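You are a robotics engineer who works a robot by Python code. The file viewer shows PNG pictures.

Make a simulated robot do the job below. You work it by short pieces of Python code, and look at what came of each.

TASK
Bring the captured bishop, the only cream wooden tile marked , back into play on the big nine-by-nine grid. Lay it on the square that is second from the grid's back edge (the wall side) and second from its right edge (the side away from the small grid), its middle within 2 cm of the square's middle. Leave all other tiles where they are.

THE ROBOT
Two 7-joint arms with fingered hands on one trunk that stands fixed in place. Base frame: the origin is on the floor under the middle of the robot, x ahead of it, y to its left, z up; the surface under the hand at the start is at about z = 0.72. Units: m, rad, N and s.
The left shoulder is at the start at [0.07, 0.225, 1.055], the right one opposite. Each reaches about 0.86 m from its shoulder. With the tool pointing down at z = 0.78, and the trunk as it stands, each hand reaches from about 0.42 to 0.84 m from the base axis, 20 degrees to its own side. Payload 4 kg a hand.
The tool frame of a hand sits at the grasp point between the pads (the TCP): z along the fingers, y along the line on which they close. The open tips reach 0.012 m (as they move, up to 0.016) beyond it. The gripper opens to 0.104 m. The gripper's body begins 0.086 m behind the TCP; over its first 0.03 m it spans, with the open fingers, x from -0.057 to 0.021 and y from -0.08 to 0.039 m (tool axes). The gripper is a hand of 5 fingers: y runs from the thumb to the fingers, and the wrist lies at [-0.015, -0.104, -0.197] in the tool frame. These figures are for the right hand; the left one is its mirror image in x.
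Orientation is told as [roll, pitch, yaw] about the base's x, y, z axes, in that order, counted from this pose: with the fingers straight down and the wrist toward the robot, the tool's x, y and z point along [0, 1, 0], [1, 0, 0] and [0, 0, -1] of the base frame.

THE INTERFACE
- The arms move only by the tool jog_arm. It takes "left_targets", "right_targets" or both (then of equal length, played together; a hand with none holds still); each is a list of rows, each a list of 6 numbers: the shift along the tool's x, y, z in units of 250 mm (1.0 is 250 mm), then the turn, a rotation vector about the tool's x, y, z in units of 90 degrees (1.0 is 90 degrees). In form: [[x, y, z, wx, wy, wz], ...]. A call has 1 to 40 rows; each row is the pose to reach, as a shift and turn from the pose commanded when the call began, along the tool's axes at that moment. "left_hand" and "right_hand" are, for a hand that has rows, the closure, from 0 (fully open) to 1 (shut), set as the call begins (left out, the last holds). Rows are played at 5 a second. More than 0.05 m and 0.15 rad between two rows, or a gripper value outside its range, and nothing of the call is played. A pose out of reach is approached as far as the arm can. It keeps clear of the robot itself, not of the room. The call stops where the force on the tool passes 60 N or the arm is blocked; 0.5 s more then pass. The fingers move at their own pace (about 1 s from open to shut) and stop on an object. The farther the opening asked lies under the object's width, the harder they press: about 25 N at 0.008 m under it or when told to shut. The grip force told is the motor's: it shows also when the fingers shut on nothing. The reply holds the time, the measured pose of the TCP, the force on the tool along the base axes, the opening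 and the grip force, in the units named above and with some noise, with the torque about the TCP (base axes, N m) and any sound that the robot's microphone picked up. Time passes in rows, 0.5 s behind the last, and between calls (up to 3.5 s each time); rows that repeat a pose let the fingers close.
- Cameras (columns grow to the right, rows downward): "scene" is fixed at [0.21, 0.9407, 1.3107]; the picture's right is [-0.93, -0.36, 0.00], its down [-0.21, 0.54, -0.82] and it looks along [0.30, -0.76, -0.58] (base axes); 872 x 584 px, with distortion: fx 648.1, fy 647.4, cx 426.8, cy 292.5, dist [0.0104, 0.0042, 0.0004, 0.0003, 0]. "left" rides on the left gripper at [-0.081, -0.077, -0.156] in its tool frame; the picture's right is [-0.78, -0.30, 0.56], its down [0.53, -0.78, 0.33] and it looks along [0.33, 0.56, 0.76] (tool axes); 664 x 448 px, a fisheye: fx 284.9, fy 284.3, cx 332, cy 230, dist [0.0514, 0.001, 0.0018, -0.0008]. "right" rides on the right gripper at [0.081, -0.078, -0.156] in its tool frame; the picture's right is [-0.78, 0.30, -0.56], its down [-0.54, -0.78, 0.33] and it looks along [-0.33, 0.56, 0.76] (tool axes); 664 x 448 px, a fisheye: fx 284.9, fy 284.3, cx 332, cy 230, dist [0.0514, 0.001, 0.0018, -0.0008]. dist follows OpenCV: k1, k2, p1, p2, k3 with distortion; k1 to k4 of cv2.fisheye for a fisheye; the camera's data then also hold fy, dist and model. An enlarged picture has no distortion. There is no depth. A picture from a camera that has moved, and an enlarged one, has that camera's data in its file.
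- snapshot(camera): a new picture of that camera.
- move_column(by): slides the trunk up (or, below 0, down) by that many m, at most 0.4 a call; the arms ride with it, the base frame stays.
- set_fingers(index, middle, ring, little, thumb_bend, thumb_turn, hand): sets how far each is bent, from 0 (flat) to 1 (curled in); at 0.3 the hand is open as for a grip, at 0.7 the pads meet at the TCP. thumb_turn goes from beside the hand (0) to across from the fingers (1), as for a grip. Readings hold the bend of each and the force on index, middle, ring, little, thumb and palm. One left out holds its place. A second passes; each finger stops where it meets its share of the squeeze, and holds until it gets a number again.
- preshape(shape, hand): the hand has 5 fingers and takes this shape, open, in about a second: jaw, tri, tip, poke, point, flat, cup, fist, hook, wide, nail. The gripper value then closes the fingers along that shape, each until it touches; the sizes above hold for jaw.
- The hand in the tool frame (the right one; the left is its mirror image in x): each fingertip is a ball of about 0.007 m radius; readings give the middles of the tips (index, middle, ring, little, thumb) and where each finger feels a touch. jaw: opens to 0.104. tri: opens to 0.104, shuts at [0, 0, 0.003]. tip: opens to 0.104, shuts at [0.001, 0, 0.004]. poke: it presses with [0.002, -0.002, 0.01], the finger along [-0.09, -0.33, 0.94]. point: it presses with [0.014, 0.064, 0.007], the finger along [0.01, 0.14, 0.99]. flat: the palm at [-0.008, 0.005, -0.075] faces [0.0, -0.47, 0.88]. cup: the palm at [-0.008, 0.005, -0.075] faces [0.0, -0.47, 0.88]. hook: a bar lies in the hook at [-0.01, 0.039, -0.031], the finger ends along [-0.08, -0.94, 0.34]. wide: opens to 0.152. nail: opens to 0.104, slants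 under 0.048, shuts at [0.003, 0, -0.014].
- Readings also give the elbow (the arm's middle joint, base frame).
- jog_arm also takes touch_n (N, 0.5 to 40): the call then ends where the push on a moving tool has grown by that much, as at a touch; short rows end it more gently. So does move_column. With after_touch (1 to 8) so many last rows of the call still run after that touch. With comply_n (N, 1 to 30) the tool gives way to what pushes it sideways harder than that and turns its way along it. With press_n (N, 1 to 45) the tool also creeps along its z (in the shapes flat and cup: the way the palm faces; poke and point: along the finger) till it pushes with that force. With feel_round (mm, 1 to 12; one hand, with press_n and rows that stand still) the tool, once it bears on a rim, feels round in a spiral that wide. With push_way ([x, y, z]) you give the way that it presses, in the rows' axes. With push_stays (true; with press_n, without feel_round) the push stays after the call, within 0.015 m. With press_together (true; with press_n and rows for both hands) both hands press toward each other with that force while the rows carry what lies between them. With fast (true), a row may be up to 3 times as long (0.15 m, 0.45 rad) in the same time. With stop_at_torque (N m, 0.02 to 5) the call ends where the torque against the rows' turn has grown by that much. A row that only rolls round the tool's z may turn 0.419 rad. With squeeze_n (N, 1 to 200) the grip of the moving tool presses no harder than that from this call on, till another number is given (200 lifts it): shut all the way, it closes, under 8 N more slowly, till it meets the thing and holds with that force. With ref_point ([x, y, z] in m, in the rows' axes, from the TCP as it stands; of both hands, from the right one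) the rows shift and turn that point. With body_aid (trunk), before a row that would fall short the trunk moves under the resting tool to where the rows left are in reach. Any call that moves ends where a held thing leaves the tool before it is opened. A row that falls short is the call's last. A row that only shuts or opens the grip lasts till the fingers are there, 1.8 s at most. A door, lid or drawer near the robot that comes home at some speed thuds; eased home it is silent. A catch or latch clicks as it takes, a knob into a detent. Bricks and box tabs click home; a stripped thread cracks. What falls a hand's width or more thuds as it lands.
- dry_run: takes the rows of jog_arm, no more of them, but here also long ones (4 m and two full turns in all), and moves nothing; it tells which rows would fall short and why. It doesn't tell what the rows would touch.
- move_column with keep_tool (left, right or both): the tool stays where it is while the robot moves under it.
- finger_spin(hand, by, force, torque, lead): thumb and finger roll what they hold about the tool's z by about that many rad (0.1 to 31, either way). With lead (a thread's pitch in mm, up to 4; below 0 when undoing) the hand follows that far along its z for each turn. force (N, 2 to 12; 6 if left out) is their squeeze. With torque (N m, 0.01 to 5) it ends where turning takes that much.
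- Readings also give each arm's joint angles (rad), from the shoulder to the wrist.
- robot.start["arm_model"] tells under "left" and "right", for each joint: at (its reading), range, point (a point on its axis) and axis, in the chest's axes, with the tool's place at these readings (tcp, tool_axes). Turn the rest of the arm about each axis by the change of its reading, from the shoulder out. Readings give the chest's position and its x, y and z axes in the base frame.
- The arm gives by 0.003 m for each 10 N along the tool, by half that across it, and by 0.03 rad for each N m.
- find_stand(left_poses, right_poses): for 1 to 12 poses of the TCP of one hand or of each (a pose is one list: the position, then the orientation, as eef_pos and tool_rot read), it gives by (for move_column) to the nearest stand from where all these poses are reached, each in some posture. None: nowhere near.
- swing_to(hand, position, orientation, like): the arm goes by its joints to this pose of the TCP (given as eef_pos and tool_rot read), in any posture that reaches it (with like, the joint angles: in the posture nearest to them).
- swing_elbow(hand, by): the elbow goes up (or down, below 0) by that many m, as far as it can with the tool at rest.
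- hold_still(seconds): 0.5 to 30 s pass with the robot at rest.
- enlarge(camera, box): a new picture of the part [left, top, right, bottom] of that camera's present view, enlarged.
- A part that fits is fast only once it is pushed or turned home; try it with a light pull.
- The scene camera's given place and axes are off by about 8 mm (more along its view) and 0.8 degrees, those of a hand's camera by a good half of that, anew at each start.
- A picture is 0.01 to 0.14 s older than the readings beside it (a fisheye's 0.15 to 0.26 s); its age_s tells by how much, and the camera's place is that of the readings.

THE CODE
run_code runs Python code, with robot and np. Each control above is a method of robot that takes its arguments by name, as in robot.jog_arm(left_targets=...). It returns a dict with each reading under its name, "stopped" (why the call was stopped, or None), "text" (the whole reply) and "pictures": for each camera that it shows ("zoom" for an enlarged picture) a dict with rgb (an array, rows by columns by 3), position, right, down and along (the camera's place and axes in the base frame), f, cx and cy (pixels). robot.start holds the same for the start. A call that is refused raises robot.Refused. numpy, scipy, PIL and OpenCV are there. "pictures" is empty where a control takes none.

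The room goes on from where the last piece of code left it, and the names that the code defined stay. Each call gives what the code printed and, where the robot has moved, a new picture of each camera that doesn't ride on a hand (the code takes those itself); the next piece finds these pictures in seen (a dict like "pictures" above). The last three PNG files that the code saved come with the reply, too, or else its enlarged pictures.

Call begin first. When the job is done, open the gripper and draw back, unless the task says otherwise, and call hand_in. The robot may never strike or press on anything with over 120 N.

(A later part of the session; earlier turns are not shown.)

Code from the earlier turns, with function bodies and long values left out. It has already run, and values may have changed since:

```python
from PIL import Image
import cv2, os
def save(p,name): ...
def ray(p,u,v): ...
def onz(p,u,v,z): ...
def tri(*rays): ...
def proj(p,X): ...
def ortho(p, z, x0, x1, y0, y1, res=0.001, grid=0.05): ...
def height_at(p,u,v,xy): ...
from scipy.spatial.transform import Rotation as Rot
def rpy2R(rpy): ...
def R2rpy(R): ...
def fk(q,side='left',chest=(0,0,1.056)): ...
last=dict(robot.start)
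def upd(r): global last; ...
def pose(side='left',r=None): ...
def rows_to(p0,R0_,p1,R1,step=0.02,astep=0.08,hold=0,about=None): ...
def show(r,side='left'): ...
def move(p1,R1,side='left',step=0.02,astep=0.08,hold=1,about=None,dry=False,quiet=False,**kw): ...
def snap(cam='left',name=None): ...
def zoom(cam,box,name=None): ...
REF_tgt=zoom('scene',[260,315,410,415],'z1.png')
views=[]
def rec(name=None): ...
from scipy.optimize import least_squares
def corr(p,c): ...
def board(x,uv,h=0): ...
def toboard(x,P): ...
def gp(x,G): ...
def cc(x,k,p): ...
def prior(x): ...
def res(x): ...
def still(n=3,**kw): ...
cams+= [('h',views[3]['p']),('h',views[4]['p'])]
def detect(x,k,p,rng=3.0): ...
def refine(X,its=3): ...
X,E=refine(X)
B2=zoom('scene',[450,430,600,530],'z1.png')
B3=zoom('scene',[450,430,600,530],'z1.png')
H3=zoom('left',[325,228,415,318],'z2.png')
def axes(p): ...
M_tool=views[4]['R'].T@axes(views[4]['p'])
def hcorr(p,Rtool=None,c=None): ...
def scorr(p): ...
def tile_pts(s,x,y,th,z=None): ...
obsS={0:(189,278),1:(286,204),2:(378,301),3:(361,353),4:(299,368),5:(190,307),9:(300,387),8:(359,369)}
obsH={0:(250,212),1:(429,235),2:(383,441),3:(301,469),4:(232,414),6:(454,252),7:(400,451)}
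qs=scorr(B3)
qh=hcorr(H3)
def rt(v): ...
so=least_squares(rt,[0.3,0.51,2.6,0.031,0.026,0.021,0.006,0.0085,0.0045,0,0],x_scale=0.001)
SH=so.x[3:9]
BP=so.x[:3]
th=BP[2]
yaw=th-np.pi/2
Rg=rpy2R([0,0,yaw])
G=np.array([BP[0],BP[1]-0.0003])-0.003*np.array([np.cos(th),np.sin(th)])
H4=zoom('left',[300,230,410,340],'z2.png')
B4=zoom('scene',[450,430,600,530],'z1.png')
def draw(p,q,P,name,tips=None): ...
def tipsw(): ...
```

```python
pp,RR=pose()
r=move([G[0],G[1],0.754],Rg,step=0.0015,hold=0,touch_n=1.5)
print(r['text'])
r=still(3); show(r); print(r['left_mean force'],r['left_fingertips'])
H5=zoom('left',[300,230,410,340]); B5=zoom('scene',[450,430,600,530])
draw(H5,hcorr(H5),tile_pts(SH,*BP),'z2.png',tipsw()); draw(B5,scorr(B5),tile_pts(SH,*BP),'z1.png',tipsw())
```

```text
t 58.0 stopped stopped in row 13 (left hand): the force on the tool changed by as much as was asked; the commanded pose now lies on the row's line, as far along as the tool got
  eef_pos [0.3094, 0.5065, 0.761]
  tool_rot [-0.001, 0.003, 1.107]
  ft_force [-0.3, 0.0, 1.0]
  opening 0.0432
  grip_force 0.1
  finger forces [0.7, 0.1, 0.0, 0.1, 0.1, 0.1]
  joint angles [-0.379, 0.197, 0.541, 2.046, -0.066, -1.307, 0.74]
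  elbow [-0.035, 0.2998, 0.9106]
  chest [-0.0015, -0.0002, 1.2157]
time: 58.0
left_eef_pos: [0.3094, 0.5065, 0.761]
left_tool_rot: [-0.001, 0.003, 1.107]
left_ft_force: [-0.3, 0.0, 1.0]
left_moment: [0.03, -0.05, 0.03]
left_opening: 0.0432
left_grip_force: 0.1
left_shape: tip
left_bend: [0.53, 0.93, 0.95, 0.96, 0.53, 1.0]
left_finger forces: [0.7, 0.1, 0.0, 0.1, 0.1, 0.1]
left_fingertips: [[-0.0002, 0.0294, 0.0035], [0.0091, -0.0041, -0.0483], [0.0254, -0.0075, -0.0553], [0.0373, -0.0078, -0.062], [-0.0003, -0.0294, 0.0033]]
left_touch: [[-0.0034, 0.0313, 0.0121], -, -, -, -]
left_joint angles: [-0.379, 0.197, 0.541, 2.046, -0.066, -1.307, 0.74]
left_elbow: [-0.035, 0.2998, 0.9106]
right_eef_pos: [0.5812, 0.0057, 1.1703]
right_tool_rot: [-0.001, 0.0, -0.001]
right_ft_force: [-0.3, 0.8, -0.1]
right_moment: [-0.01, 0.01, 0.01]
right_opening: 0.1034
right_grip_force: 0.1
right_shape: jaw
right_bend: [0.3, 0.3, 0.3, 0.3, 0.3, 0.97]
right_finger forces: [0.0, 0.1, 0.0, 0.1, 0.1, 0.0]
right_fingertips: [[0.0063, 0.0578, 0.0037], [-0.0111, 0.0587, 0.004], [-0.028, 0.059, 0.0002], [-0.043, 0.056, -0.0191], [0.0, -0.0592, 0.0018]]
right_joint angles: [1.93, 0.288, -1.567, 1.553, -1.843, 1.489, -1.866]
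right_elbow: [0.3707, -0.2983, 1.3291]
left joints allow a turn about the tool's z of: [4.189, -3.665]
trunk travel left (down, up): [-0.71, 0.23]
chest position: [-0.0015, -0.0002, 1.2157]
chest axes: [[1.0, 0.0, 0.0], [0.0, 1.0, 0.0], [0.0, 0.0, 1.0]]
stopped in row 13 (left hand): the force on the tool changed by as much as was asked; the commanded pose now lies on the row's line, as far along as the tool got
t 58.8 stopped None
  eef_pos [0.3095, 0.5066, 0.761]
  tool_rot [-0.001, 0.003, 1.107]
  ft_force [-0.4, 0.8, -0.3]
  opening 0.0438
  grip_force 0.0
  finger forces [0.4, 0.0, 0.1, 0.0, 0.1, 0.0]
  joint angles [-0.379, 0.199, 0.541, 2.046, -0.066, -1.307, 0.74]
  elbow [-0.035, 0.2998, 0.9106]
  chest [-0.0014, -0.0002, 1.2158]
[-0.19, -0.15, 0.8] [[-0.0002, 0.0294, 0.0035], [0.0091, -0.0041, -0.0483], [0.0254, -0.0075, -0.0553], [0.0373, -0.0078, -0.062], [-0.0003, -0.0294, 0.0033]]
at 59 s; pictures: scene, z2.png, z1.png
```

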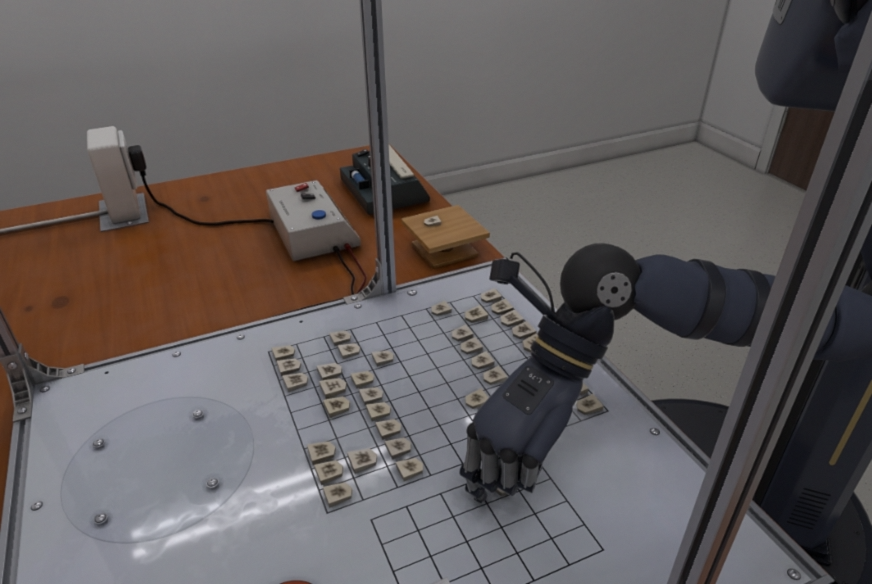

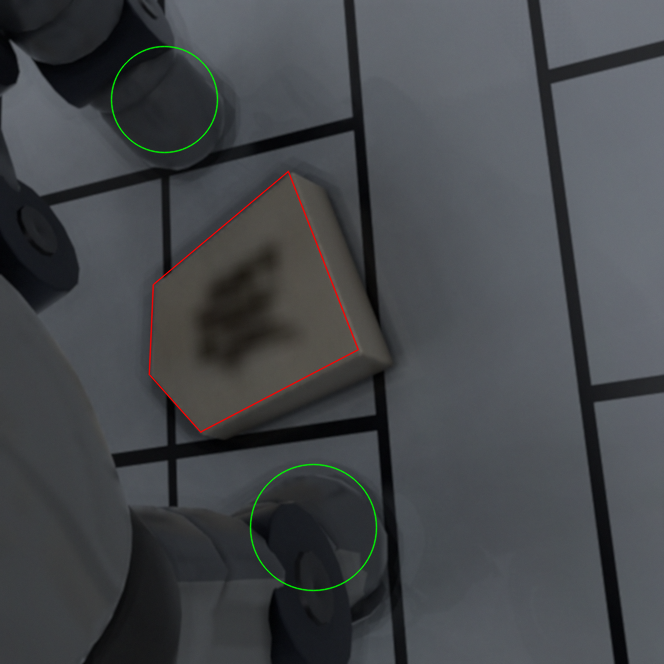

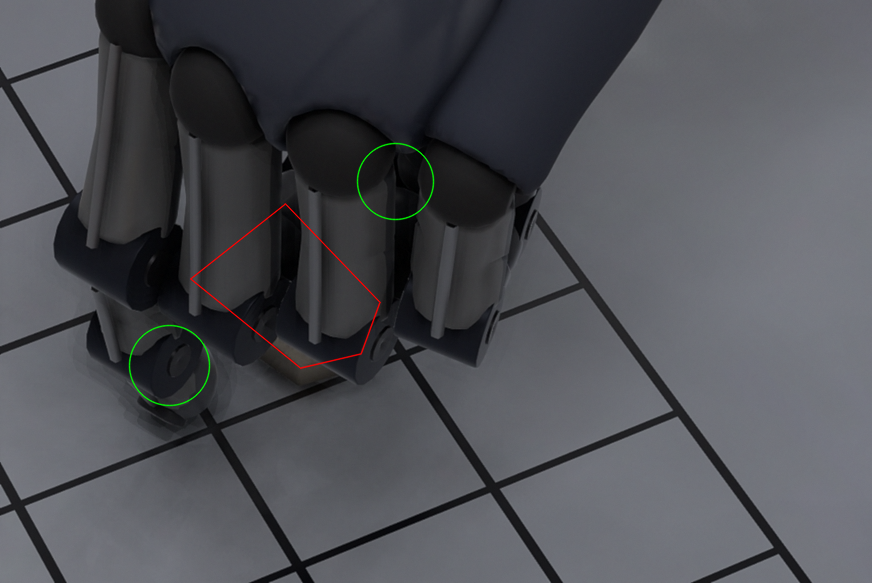

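```python
r=still(8,left_hand=1.0,squeeze_n=5,press_n=1.5); show(r); print(r['left_fingertips'],r.get('left_touch'),r.get('left_mean force'))
H6=zoom('left',[300,230,410,340])
draw(H6,hcorr(H6),tile_pts(SH,*BP),'z2.png',tipsw())
```

```text
t 61.8 stopped None
  eef_pos [0.3081, 0.506, 0.7657]
  tool_rot [-0.001, 0.003, 1.107]
  ft_force [0.1, -0.6, 1.5]
  opening 0.0142
  grip_force 3.9
  finger forces [0.8, 0.0, 0.0, 0.0, 1.7, 0.0]
  joint angles [-0.377, 0.202, 0.545, 2.054, -0.061, -1.318, 0.737]
  elbow [-0.0338, 0.3011, 0.9082]
  chest [-0.0014, -0.0002, 1.2157]
[[-0.0007, 0.0094, 0.0023], [0.007, -0.0024, -0.0557], [0.0243, -0.0053, -0.0638], [0.037, -0.0065, -0.0687], [0.0005, -0.0116, 0.0022]] [[0.004, 0.0088, 0.0102], None, None, None, [0.0019, -0.012, 0.009]] [-0.44, 0.31, 3.11]
at 62 s; pictures: scene, z2.png
```

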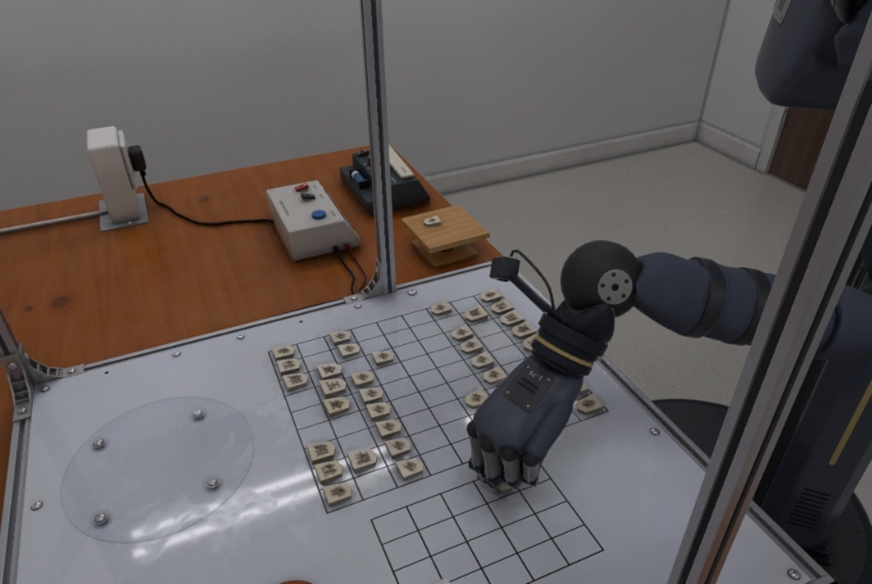

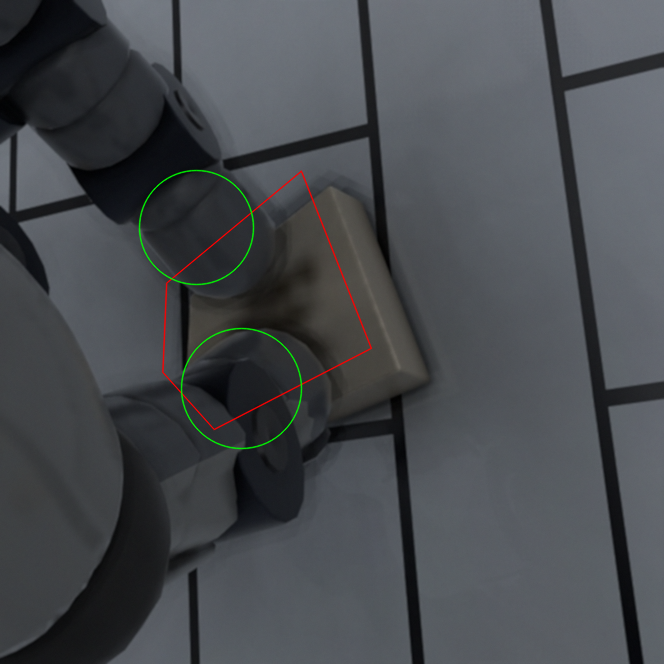

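```python
pp,RR=pose()
r=move(pp+[0,0,0.004],RR,step=0.002,hold=3,left_hand=0.62,quiet=True)
r=move(pp+[0,0,0.03],RR,step=0.008,hold=3)
H7=zoom('left',[300,230,410,340])
draw(H7,hcorr(H7),tile_pts(SH,*BP),'z2.png',tipsw())
```

```text
t 64.7 stopped None
  eef_pos [0.3076, 0.507, 0.7962]
  tool_rot [-0.001, 0.003, 1.107]
  ft_force [0.5, -0.1, -0.4]
  opening 0.0401
  grip_force 0.1
  finger forces [0.1, 0.0, 0.1, 0.0, 0.1, 0.0]
  joint angles [-0.386, 0.25, 0.559, 2.131, -0.017, -1.415, 0.744]
  elbow [-0.0295, 0.3168, 0.9148]
  chest [-0.0013, -0.0001, 1.2159]
at 65 s; pictures: scene, z2.png
```

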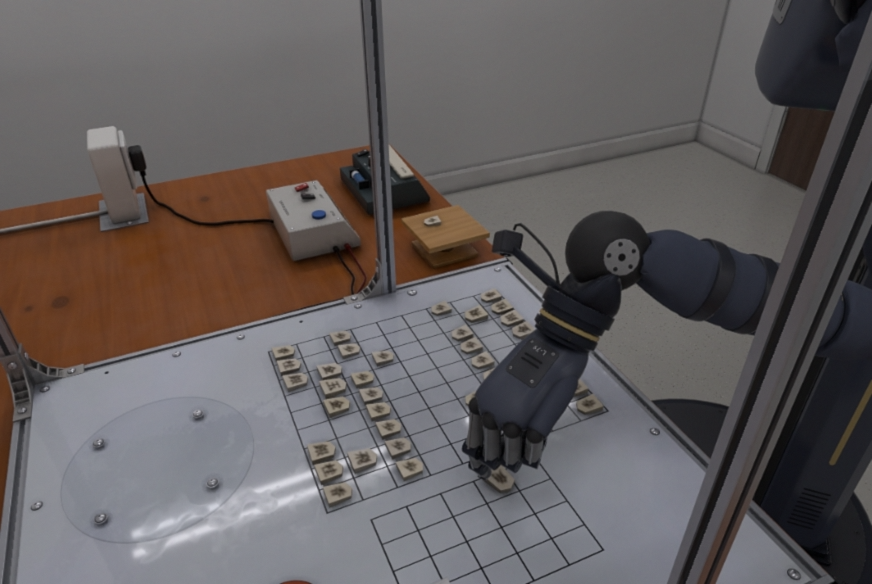

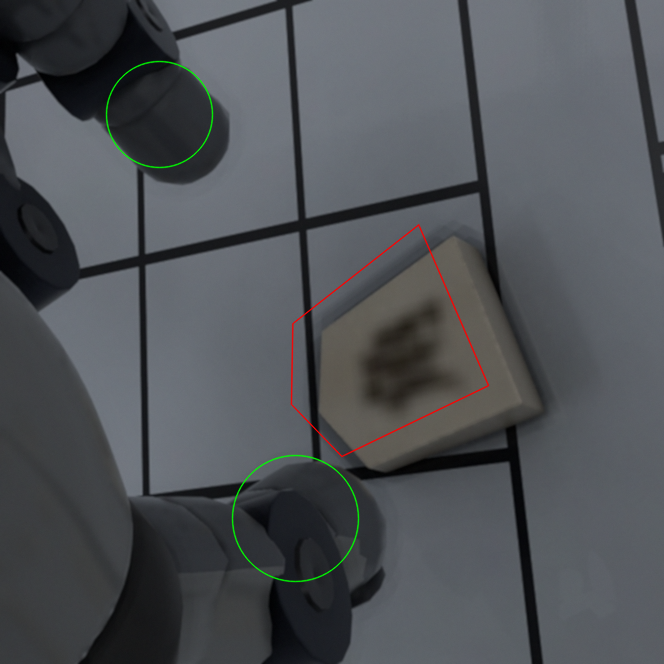

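```python
cams+=[('h',views[5]['p'])]
_prior=prior
def prior(x): return np.r_[_prior(x),(x[2]-0.749)/0.0004]
X,E=refine(X,2)
def fit_tile(p,q,obs,x0,shape=None):
    shape=SH if shape is None else shape
    f=lambda v:(proj(q,tile_pts(shape,*v)[list(obs)])-np.array(list(obs.values()))).ravel()
    so=least_squares(f,x0,x_scale=[0.001,0.001,0.05]); print('tile',so.x,np.degrees(so.x[2]),'res',np.round(so.fun,1)); return so.x
BP=fit_tile(H7,hcorr(H7),{0:(453,236),1:(523,404),2:(369,466),3:(319,412),4:(322,333),6:(546,412)},BP)
th=BP[2]; yaw=th-np.pi/2; Rg=rpy2R([0,0,yaw]); dvec=np.array([np.cos(th),np.sin(th)])
r=upd(robot.preshape(shape='nail',hand='left'))
G=BP[:2]-0.002*dvec+0.002*dvec   # tips sit about 2 mm toward -x of the tool
r=move([G[0],G[1],0.775],Rg,step=0.006,hold=5,left_hand=0.62)
print(r['left_fingertips'])
H8=zoom('left',[270,200,410,380]); B8=zoom('scene',[440,420,590,520])
draw(H8,hcorr(H8),tile_pts(SH,*BP),'z2.png',tipsw()); draw(B8,scorr(B8),tile_pts(SH,*BP),'z1.png',tipsw())
```

```text
[228, 265, 268, 263, 359, 293, 248, 245, 207] rms px 0.08905492507430202
[229, 265, 267, 263, 358, 293, 248, 244, 206] rms px 0.08850680381379455
sd [0.0007 0.0006 0.0004 0.0037 0.0001 0.0001 0.0001 0.0003 0.0001 0.0001
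 0.0006 0.0007 0.0008 0.0021 0.0016 0.0029 0.0019 0.0009 0.0021 0.0006
 0.003  0.0022]
[ 0.2199  0.3624  0.749  -0.7862  0.0301  0.0376 -0.0252  0.1132  0.03
  0.0376 -0.0028 -0.0002 -0.0037  0.0042  0.0017 -0.0064 -0.0023  0.0055
  0.0103 -0.0007 -0.0064  0.012 ] -45.04362477108996
tile [0.3085 0.5026 2.6441] 151.49843716989886 res [ 0.9 -0.1 -1.1 -0.9  0.4  2.3 -0.1  0.9  0.2 -2.1 -0.3 -0.2]
t 67.7 stopped None
  eef_pos [0.3083, 0.5031, 0.7757]
  tool_rot [0.008, -0.003, 1.072]
  ft_force [0.4, -0.3, 0.1]
  opening 0.0393
  grip_force 0.1
  finger forces [0.0, 0.0, 0.1, 0.1, 0.0, 0.0]
  joint angles [-0.407, 0.229, 0.531, 2.091, -0.038, -1.332, 0.738]
  elbow [-0.0413, 0.3114, 0.9166]
  chest [-0.0013, -0.0001, 1.2159]
[[-0.0017, 0.0272, -0.013], [0.0088, -0.0043, -0.047], [0.025, -0.0066, -0.0558], [0.0364, -0.0086, -0.0618], [-0.0009, -0.028, -0.0153]]
at 68 s; pictures: scene, z2.png, z1.png
```

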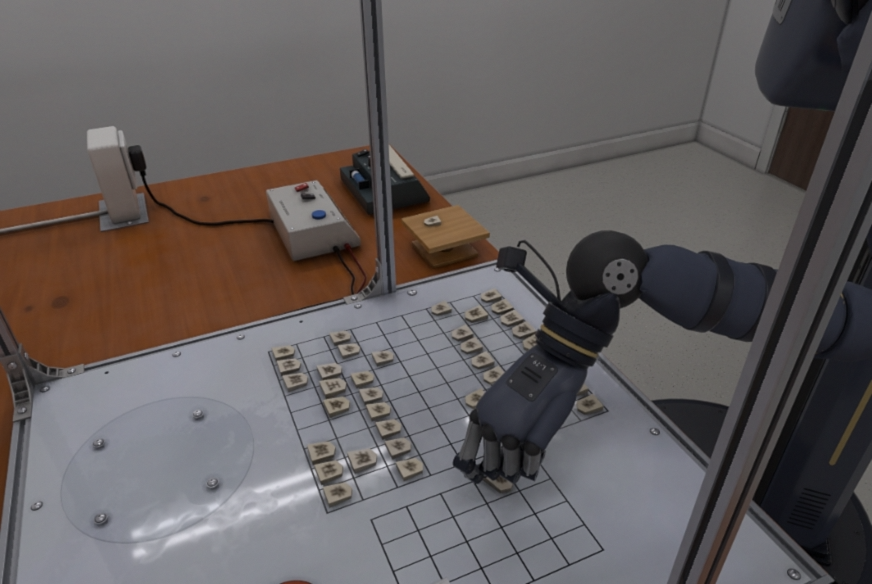

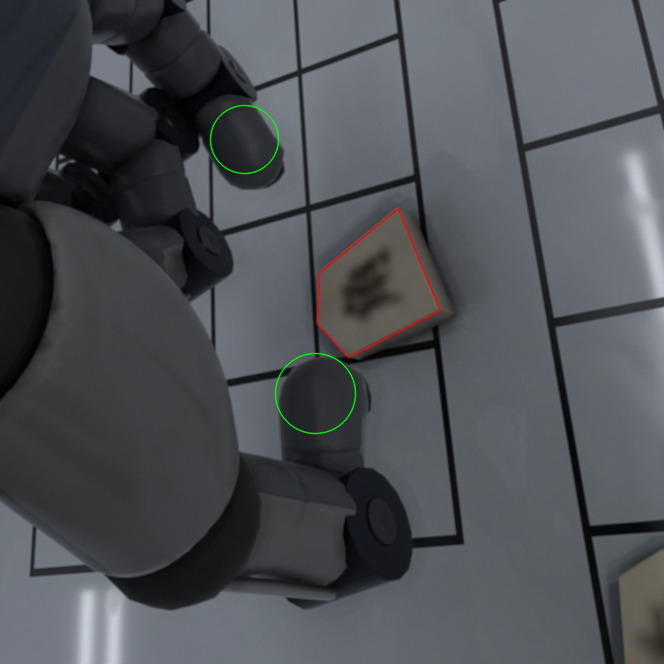

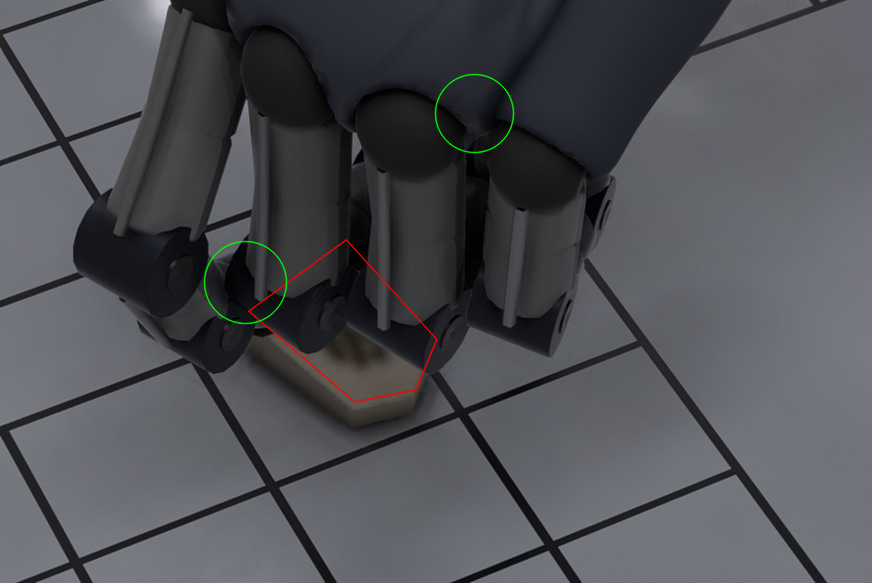

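```python
G2=G-0.0005*dvec
r=move([G2[0],G2[1],0.752],Rg,step=0.005,hold=2,quiet=True)
r=move([G2[0],G2[1],0.738],Rg,step=0.001,hold=0,touch_n=2.0)
r=still(3); show(r); print(r['left_mean force'],r['left_fingertips'],r.get('left_touch'))
H9=zoom('left',[270,200,410,380]); B9=zoom('scene',[440,420,590,520])
draw(H9,hcorr(H9),tile_pts(SH,*BP),'z2.png',tipsw()); draw(B9,scorr(B9),tile_pts(SH,*BP),'z1.png',tipsw())
```

```text
t 72.0 stopped stopped in row 11 (left hand): the force on the tool changed by as much as was asked; the commanded pose now lies on the row's line, as far along as the tool got
  eef_pos [0.3103, 0.5016, 0.7435]
  tool_rot [-0.004, -0.005, 1.073]
  ft_force [0.7, -0.4, 1.9]
  opening 0.0404
  grip_force 0.1
  finger forces [1.5, 0.2, 0.0, 0.0, 0.1, 0.1]
  joint angles [-0.403, 0.199, 0.511, 2.004, -0.07, -1.225, 0.756]
  elbow [-0.0402, 0.3028, 0.9133]
  chest [-0.0015, -0.0003, 1.2159]
t 72.8 stopped None
  eef_pos [0.3102, 0.5016, 0.7437]
  tool_rot [-0.004, -0.007, 1.073]
  ft_force [0.0, -0.1, 3.9]
  opening 0.0401
  grip_force 0.0
  finger forces [2.7, 0.0, 0.0, 0.0, 0.0, 0.0]
  joint angles [-0.403, 0.199, 0.511, 2.004, -0.07, -1.225, 0.756]
  elbow [-0.0402, 0.3028, 0.9133]
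  chest [-0.0015, -0.0004, 1.216]
[-0.21, -0.04, 1.87] [[-0.0012, 0.027, -0.014], [0.0088, -0.0043, -0.047], [0.025, -0.0066, -0.0558], [0.0364, -0.0086, -0.0618], [-0.0009, -0.028, -0.0153]] [[-0.0049, 0.0227, -0.0056], None, None, None, None]
at 73 s; pictures: scene, z2.png, z1.png
```

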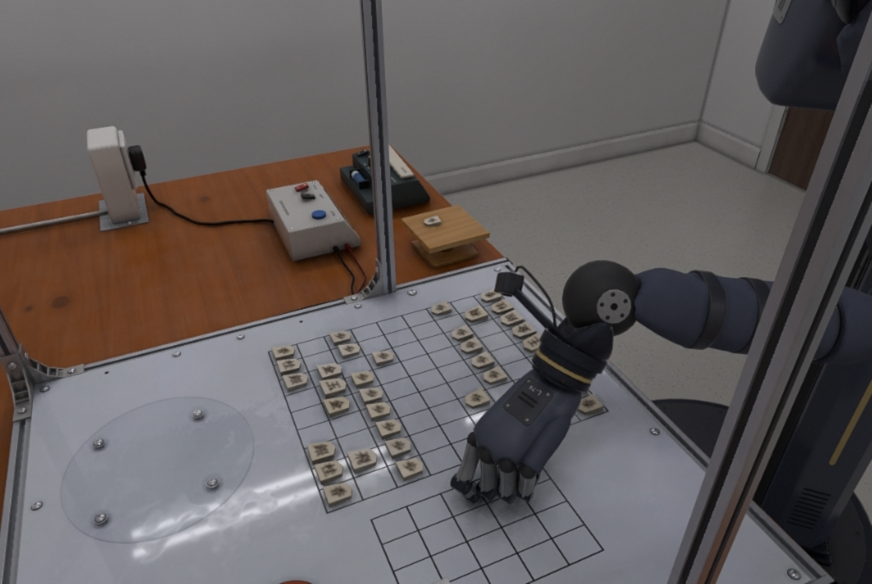

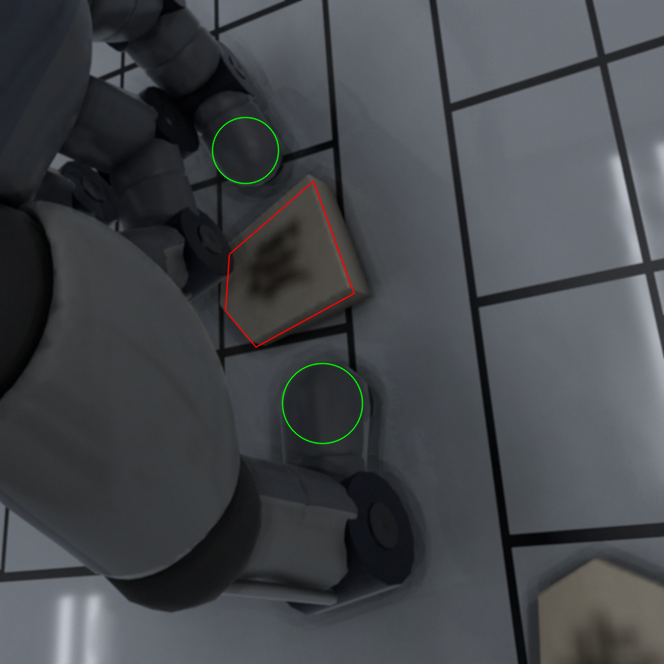

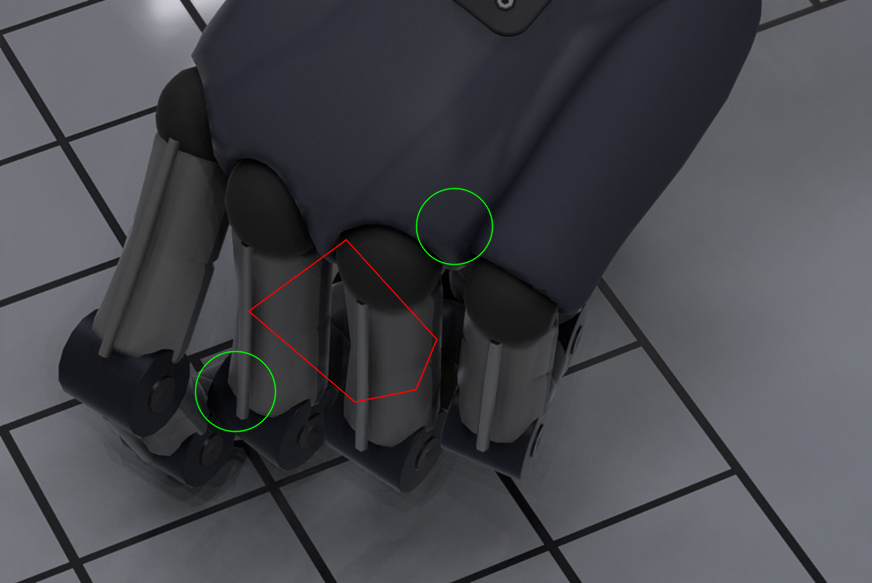

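```python
r=still(8,left_hand=1.0,squeeze_n=5,press_n=3); show(r); print(r['left_fingertips'],r.get('left_touch'),r.get('left_mean force'))
H10=zoom('left',[270,200,410,380])
draw(H10,hcorr(H10),tile_pts(SH,*BP),'z2.png',tipsw())
```

```text
t 76.0 stopped None
  eef_pos [0.3102, 0.5016, 0.7434]
  tool_rot [-0.004, -0.006, 1.073]
  ft_force [-0.6, 0.2, 2.8]
  opening 0.0177
  grip_force 5.2
  finger forces [8.2, 0.1, 0.0, 0.0, 6.7, 0.1]
  joint angles [-0.403, 0.199, 0.511, 2.002, -0.07, -1.225, 0.756]
  elbow [-0.0402, 0.3028, 0.9133]
  chest [-0.0016, -0.0004, 1.2159]
[[-0.0036, 0.0147, -0.0129], [0.0089, -0.0032, -0.057], [0.025, -0.0064, -0.0635], [0.0364, -0.0067, -0.0689], [-0.003, -0.018, -0.0144]] [[-0.004, 0.0107, -0.0115], None, None, None, [-0.0027, -0.0128, -0.0124]] [-0.35, -0.1, 3.42]
at 76 s; pictures: scene, z2.png
```

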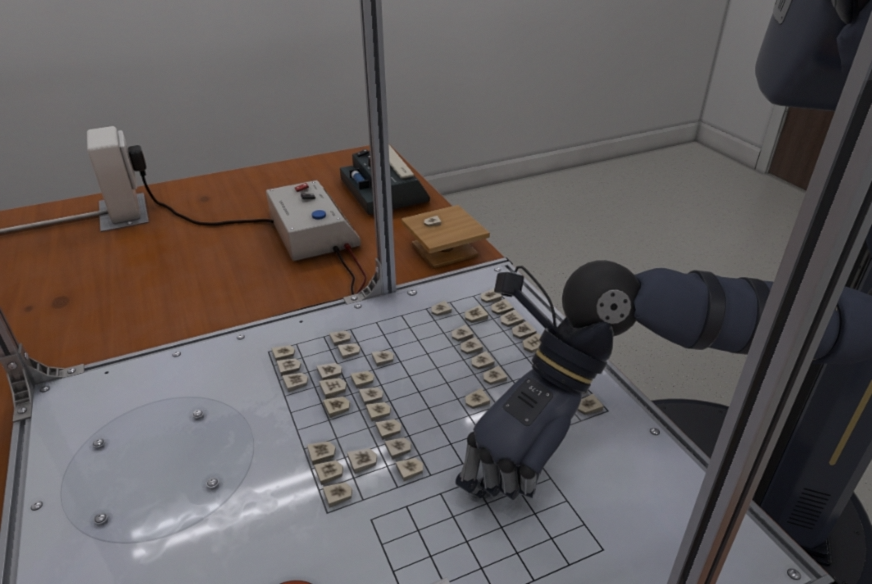

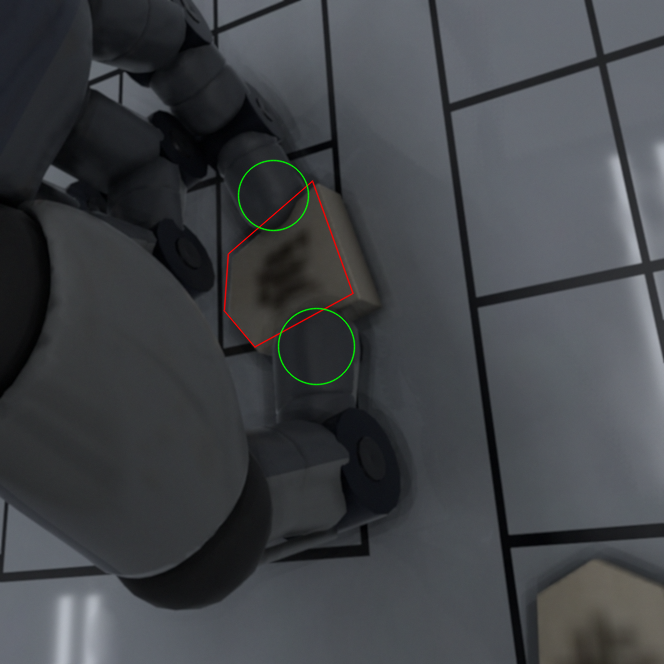

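```python
pp,RR=pose(); PICK=(pp.copy(),RR.copy())
r=move(pp+[0,0,0.012],RR,step=0.003,hold=5); print(r['left_fingertips'],r.get('left_touch'))
H11=zoom('left',[270,200,410,380])
draw(H11,hcorr(H11),tile_pts(SH,*BP),'z2.png',tipsw())
```

```text
t 78.1 stopped None
  eef_pos [0.3086, 0.5018, 0.7525]
  tool_rot [-0.002, -0.004, 1.073]
  ft_force [0.7, 0.0, 0.3]
  opening 0.018
  grip_force 2.7
  finger forces [3.3, 0.0, 0.1, 0.0, 3.5, 0.0]
  joint angles [-0.419, 0.227, 0.504, 2.032, -0.051, -1.255, 0.777]
  elbow [-0.0439, 0.3082, 0.9165]
  chest [-0.0014, 0.0, 1.2156]
[[-0.003, 0.014, -0.0141], [0.0095, -0.0039, -0.054], [0.0261, -0.0053, -0.0623], [0.0357, -0.007, -0.0671], [-0.0025, -0.0194, -0.0151]] [[-0.0026, 0.0086, -0.0095], None, None, None, [-0.0015, -0.0139, -0.0077]]
at 78 s; pictures: scene, z2.png
```

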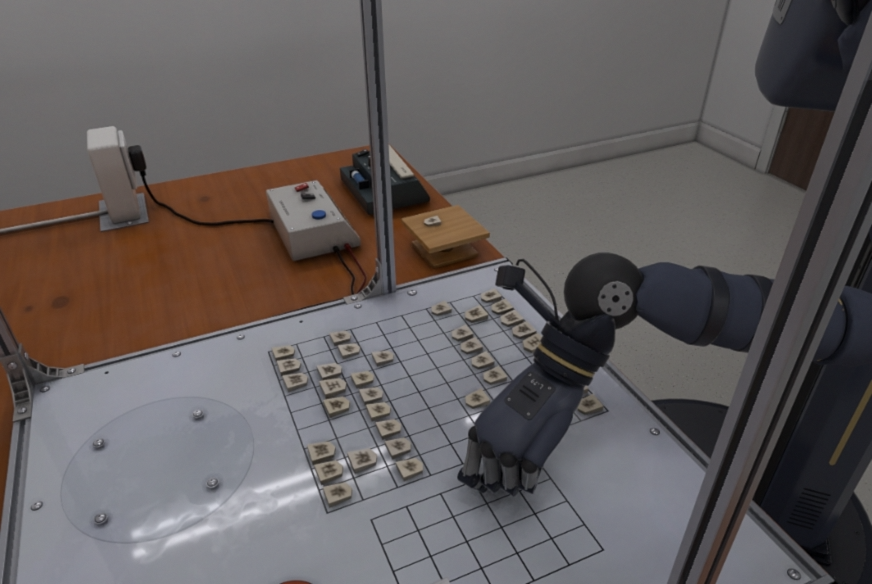

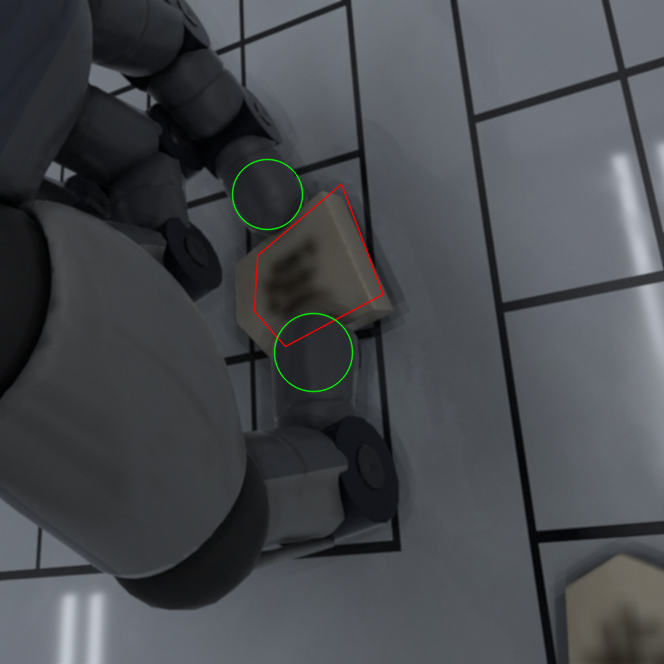

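```python
pp,RR=pose()
r=upd(robot.hold_still(seconds=4)); show(r); print(r['left_fingertips'],r.get('left_touch'))
H12=zoom('left',[300,240,380,330],'z1.png')
r=move(pp+[0,0,0.012],RR,step=0.004,hold=5); print(r['left_fingertips'],r.get('left_touch'))
H13=zoom('left',[300,240,380,330],'z2.png')
```

```text
t 82.1 stopped None
  eef_pos [0.3086, 0.5017, 0.7524]
  tool_rot [-0.002, -0.004, 1.073]
  ft_force [0.0, 0.2, 0.5]
  opening 0.018
  grip_force 2.6
  finger forces [3.3, 0.0, 0.0, 0.1, 3.5, 0.1]
  joint angles [-0.419, 0.227, 0.504, 2.03, -0.051, -1.255, 0.777]
  elbow [-0.0439, 0.3082, 0.9165]
  chest [-0.0014, -0.0001, 1.2156]
[[-0.003, 0.014, -0.0141], [0.0095, -0.0039, -0.054], [0.0261, -0.0053, -0.0623], [0.0357, -0.007, -0.0671], [-0.0025, -0.0194, -0.0151]] [[-0.0037, 0.0086, -0.0102], None, None, None, [-0.0007, -0.0136, -0.0077]]
t 84.0 stopped None
  eef_pos [0.3099, 0.5013, 0.7659]
  tool_rot [-0.002, -0.004, 1.073]
  ft_force [-0.4, 0.1, -0.4]
  opening 0.018
  grip_force 3.3
  finger forces [3.2, 0.1, 0.1, 0.0, 3.6, 0.0]
  joint angles [-0.417, 0.236, 0.515, 2.066, -0.038, -1.297, 0.768]
  elbow [-0.0434, 0.3117, 0.9159]
  chest [-0.0013, -0.0001, 1.2156]
[[-0.003, 0.014, -0.0141], [0.0095, -0.0039, -0.054], [0.0261, -0.0053, -0.0623], [0.0357, -0.007, -0.0671], [-0.0025, -0.0194, -0.0151]] [[-0.0034, 0.0096, -0.0103], None, None, None, [-0.001, -0.0138, -0.0083]]
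at 84 s; pictures: scene, z1.png, z2.png
```

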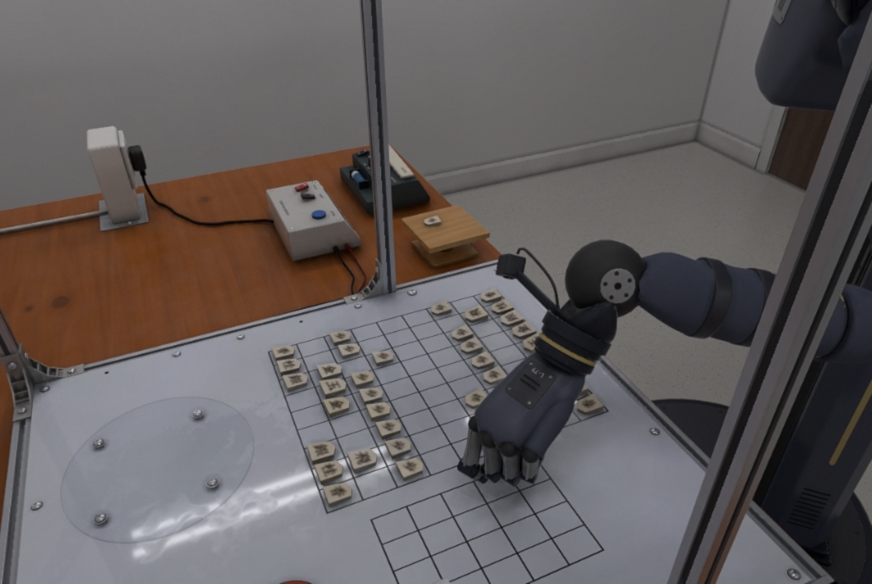

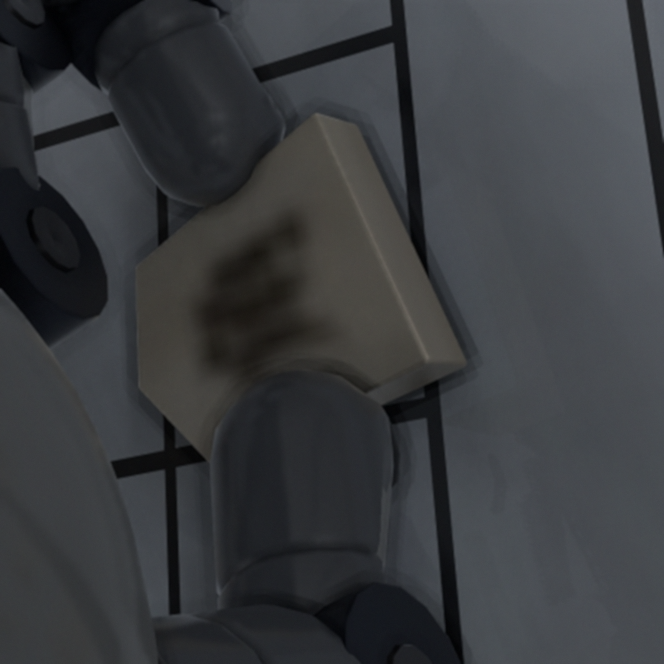

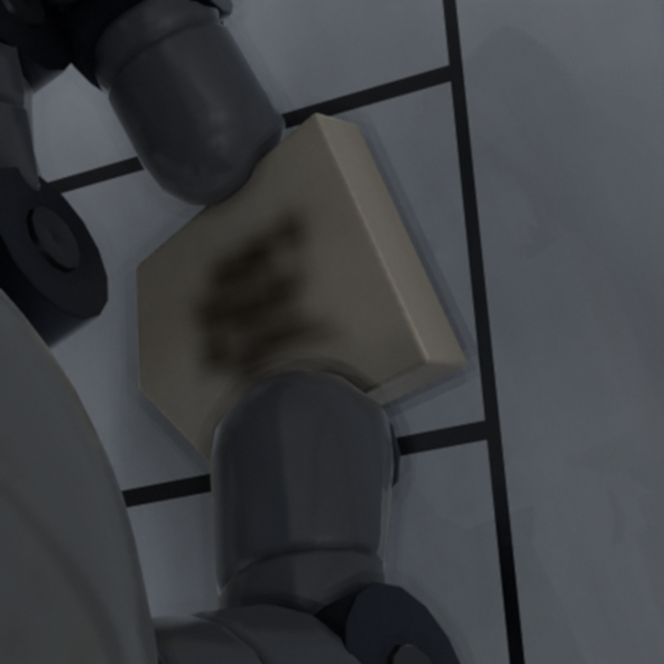

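```python
def fit_held(p,obs):
    q=hcorr(p); pp,RR=pose()
    loc=tile_pts(SH,0,0,0,0)
    def P(v): return pp+(v[:3]+(loc*[1,-1,-1])@Rot.from_rotvec(v[3:]).as_matrix().T)@RR.T
    f=lambda v:np.r_[(proj(q,P(v)[list(obs)])-np.array(list(obs.values()))).ravel(),(v[2]+0.003)/0.0007]
    so=least_squares(f,[0,0,-0.003,0,0,0],x_scale=[0.001]*3+[0.05]*3); print('held',so.x[:3],np.degrees(so.x[3:]),np.round(so.fun,1)); return so.x
HT=fit_held(H13,{0:(316,114),1:(427,362),3:(139,385),4:(137,266),5:(356,124),6:(468,363)})
qs=scorr(REF_tgt)
NB={'lance':{0:(68,190),1:(88,238),2:(187,226),3:(203,195),4:(175,177)},
'knight':{0:(97,268),1:(120,322),2:(222,308),3:(237,275),4:(207,253)},
'gold':{0:(329,295),1:(359,349),2:(464,333),3:(475,298),4:(439,279)},
'pawn1':{0:(403,104),1:(429,152),2:(521,140),3:(528,111),4:(499,92)},
'pawn2':{0:(452,178),1:(480,229),2:(574,216),3:(580,186),4:(550,165)}}
NBuv={}
for k,o in NB.items():
    NBuv[k]=np.array([toboard(X,onz(qs,*o[i],X[2]+h))[0] for i,h in zip(range(5),[0.0075,0.0075,0.0048,0.0042,0.0048])]); print(k,np.round(NBuv[k]*1000,1).tolist())
TU,TV=7.5*X[4],7.5*X[5]; print(TU,TV)
print('plate edge',toboard(X,onz(qs,100,35,X[2])), 'hole',toboard(X,onz(qs,238,39,X[2])))
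Rp=rpy2R([0,0,X[3]])
Pp=board(X,[0.276,TV])[0]; print(Pp)
p0,Rc=pose()
d=robot.dry_run(left_targets=rows_to(p0,Rc,[Pp[0],Pp[1],0.745],Rp,0.03,0.12)); print(d['text'])
```

```text
held [-0.0008 -0.0011 -0.0023] [-9.6452 -0.4741  0.15  ] [-0.4 -0.5  0.8 -0.1  0.7  1.8 -0.4 -1.7  0.4 -0.2 -1.3  0.6  1.1]
lance [[267.6, 333.3], [249.5, 333.0], [247.6, 311.6], [257.3, 305.5], [265.4, 309.9]]
knight [[238.7, 333.4], [219.3, 332.9], [217.7, 311.3], [227.6, 305.5], [236.8, 309.8]]
gold [[209.0, 289.6], [189.7, 288.4], [188.2, 265.9], [198.6, 260.2], [207.2, 265.6]]
pawn1 [[265.9, 256.0], [246.7, 255.6], [245.4, 234.4], [255.5, 229.5], [264.3, 233.6]]
pawn2 [[235.8, 253.6], [216.3, 253.1], [215.0, 232.0], [225.0, 227.2], [234.1, 231.2]]
0.2258709438741443 0.2821358550979432
plate edge [[0.3311 0.3126]] hole [[0.3157 0.2828]]
[0.6146 0.3664 0.749 ]
every row is in reach
left fingertips at the last pose, as now bent (base frame): [[0.623, 0.356, 0.76], [0.618, 0.377, 0.8], [0.629, 0.389, 0.808], [0.636, 0.399, 0.813], [0.6, 0.38, 0.761]]
at 84 s; pictures: scene
```

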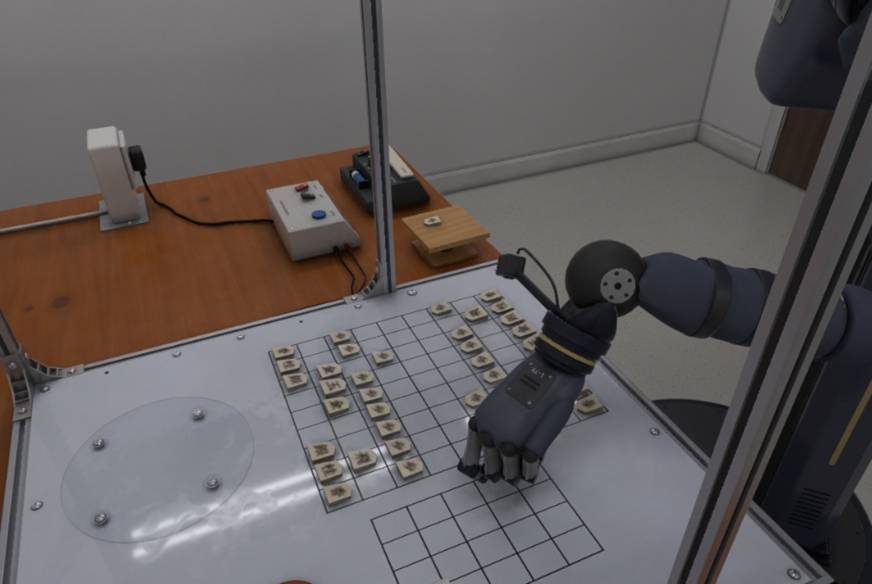

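```python
def BPt(u,v,z): 
    p=board(X,[u,v])[0]; p[2]=z; return p
pp,RR=pose()
move([pp[0],pp[1],0.787],RR,step=0.006,hold=0,quiet=True)
r=move(BPt(0.04,0.185,0.79),rpy2R([0,0,np.radians(5)]),step=0.01,astep=0.05,hold=1)
assert r['left_opening']>0.015
r=move(BPt(0.15,0.19,0.79),Rp,step=0.01,astep=0.05,hold=3); print(r.get('left_touch'))
rec('l.png')
H14=zoom('left',[300,240,380,330],'z2.png')
```

```text
t 89.5 stopped None
  eef_pos [0.3781, 0.4656, 0.7875]
  tool_rot [-0.003, 0.0, 0.092]
  ft_force [0.2, -0.1, -0.1]
  opening 0.0183
  grip_force 3.3
  finger forces [2.2, 0.1, 0.0, 0.0, 2.3, 0.0]
  joint angles [-0.518, 0.7, 0.407, 1.946, 0.756, -0.953, 0.058]
  elbow [-0.0378, 0.4418, 0.9913]
  chest [-0.0012, 0.0002, 1.2159]
t 93.7 stopped None
  eef_pos [0.4594, 0.3894, 0.7915]
  tool_rot [-0.003, 0.001, -0.786]
  ft_force [0.1, -0.2, -0.6]
  opening 0.0189
  grip_force 2.8
  finger forces [2.5, 0.1, 0.0, 0.0, 2.4, 0.1]
  joint angles [-0.01, 0.911, -0.075, 1.623, 1.37, -1.061, -0.829]
  elbow [0.0896, 0.4856, 1.0126]
  chest [-0.0014, 0.0, 1.2159]
[[-0.0037, 0.0094, -0.0116], None, None, None, [-0.0046, -0.0138, -0.009]]
at 94 s; pictures: scene, l.png, z2.png
```

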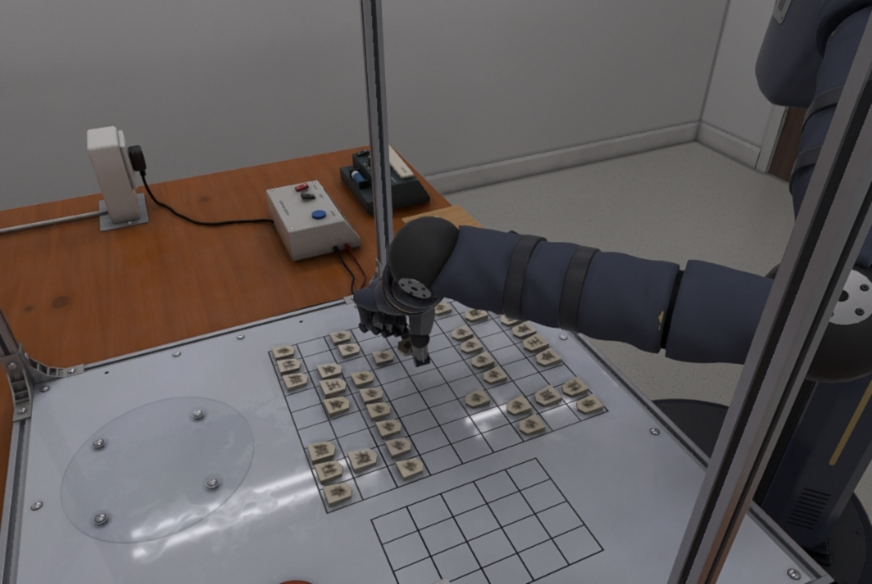

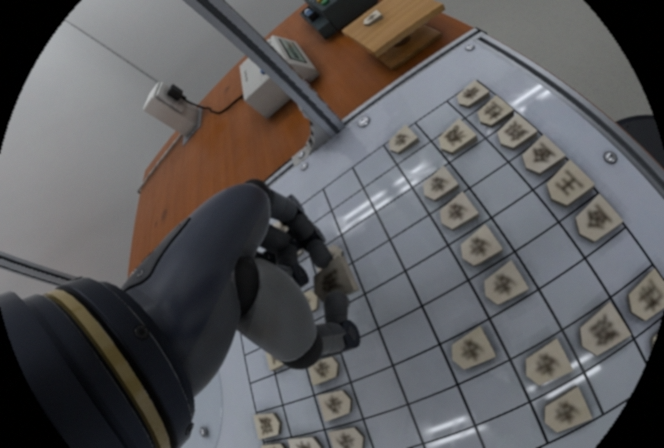

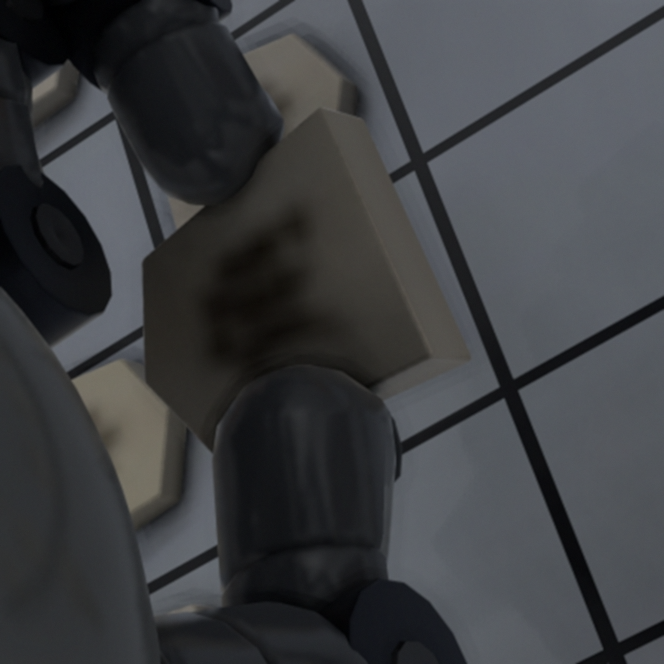

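```python
r=move(BPt(0.20,0.27,0.79),Rp,step=0.01,hold=0)
r=move(BPt(0.276,0.282,0.782),Rp,step=0.01,hold=4); print(r.get('left_touch'))
rec('l.png')
cams+=[('h',views[-2]['p']),('h',views[-1]['p'])]
X,E=refine(X,2); print(E[-2:])
H15=zoom('left',[260,200,440,400],'z2.png')
B15=zoom('scene',[250,280,400,380],'z1.png')
```

```text
t 96.1 stopped None
  eef_pos [0.5554, 0.4133, 0.789]
  tool_rot [0.002, -0.003, -0.787]
  ft_force [0.5, 0.3, -0.2]
  opening 0.0189
  grip_force 3.1
  finger forces [2.4, 0.0, 0.0, 0.0, 2.5, 0.0]
  joint angles [0.414, 0.777, -0.237, 1.199, 1.335, -1.166, -1.002]
  elbow [0.1812, 0.4529, 1.004]
  chest [-0.001, -0.0001, 1.2159]
t 98.9 stopped None
  eef_pos [0.6128, 0.3648, 0.7824]
  tool_rot [-0.006, 0.0, -0.787]
  ft_force [0.1, 0.1, 0.0]
  opening 0.0189
  grip_force 3.3
  finger forces [2.5, 0.0, 0.1, 0.0, 2.5, 0.0]
  joint angles [0.614, 0.625, -0.342, 1.012, 1.229, -1.15, -0.986]
  elbow [0.2414, 0.4124, 1.0043]
  chest [-0.0013, 0.0, 1.2159]
[[-0.0024, 0.0086, -0.012], None, None, None, [-0.0037, -0.0136, -0.0085]]
[229, 265, 267, 263, 359, 293, 247, 244, 206, 183, 3] rms px 0.08872655887605314
[229, 265, 266, 262, 358, 292, 250, 246, 205, 183, 56] rms px 0.08982708258223028
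sd [0.0004 0.0004 0.0004 0.0029 0.0001 0.0001 0.0001 0.0003 0.0001 0.0001
 0.0005 0.0004 0.0005 0.0017 0.0013 0.0023 0.0016 0.0007 0.0018 0.0005
 0.0024 0.0017]
[ 0.2203  0.3629  0.749  -0.7819  0.03    0.0375 -0.0251  0.1129  0.0299
  0.0375 -0.0029 -0.0001 -0.0027  0.002   0.0003 -0.0092  0.      0.0066
  0.0114 -0.0006 -0.0099  0.0095] -44.79893659931543
[[ 0.0001  0.0001 -0.0001  0.0002  0.0013  0.0011]
 [-0.     -0.0003  0.0004  0.0014 -0.0015  0.001 ]]
at 99 s; pictures: scene, l.png, z2.png, z1.png
```

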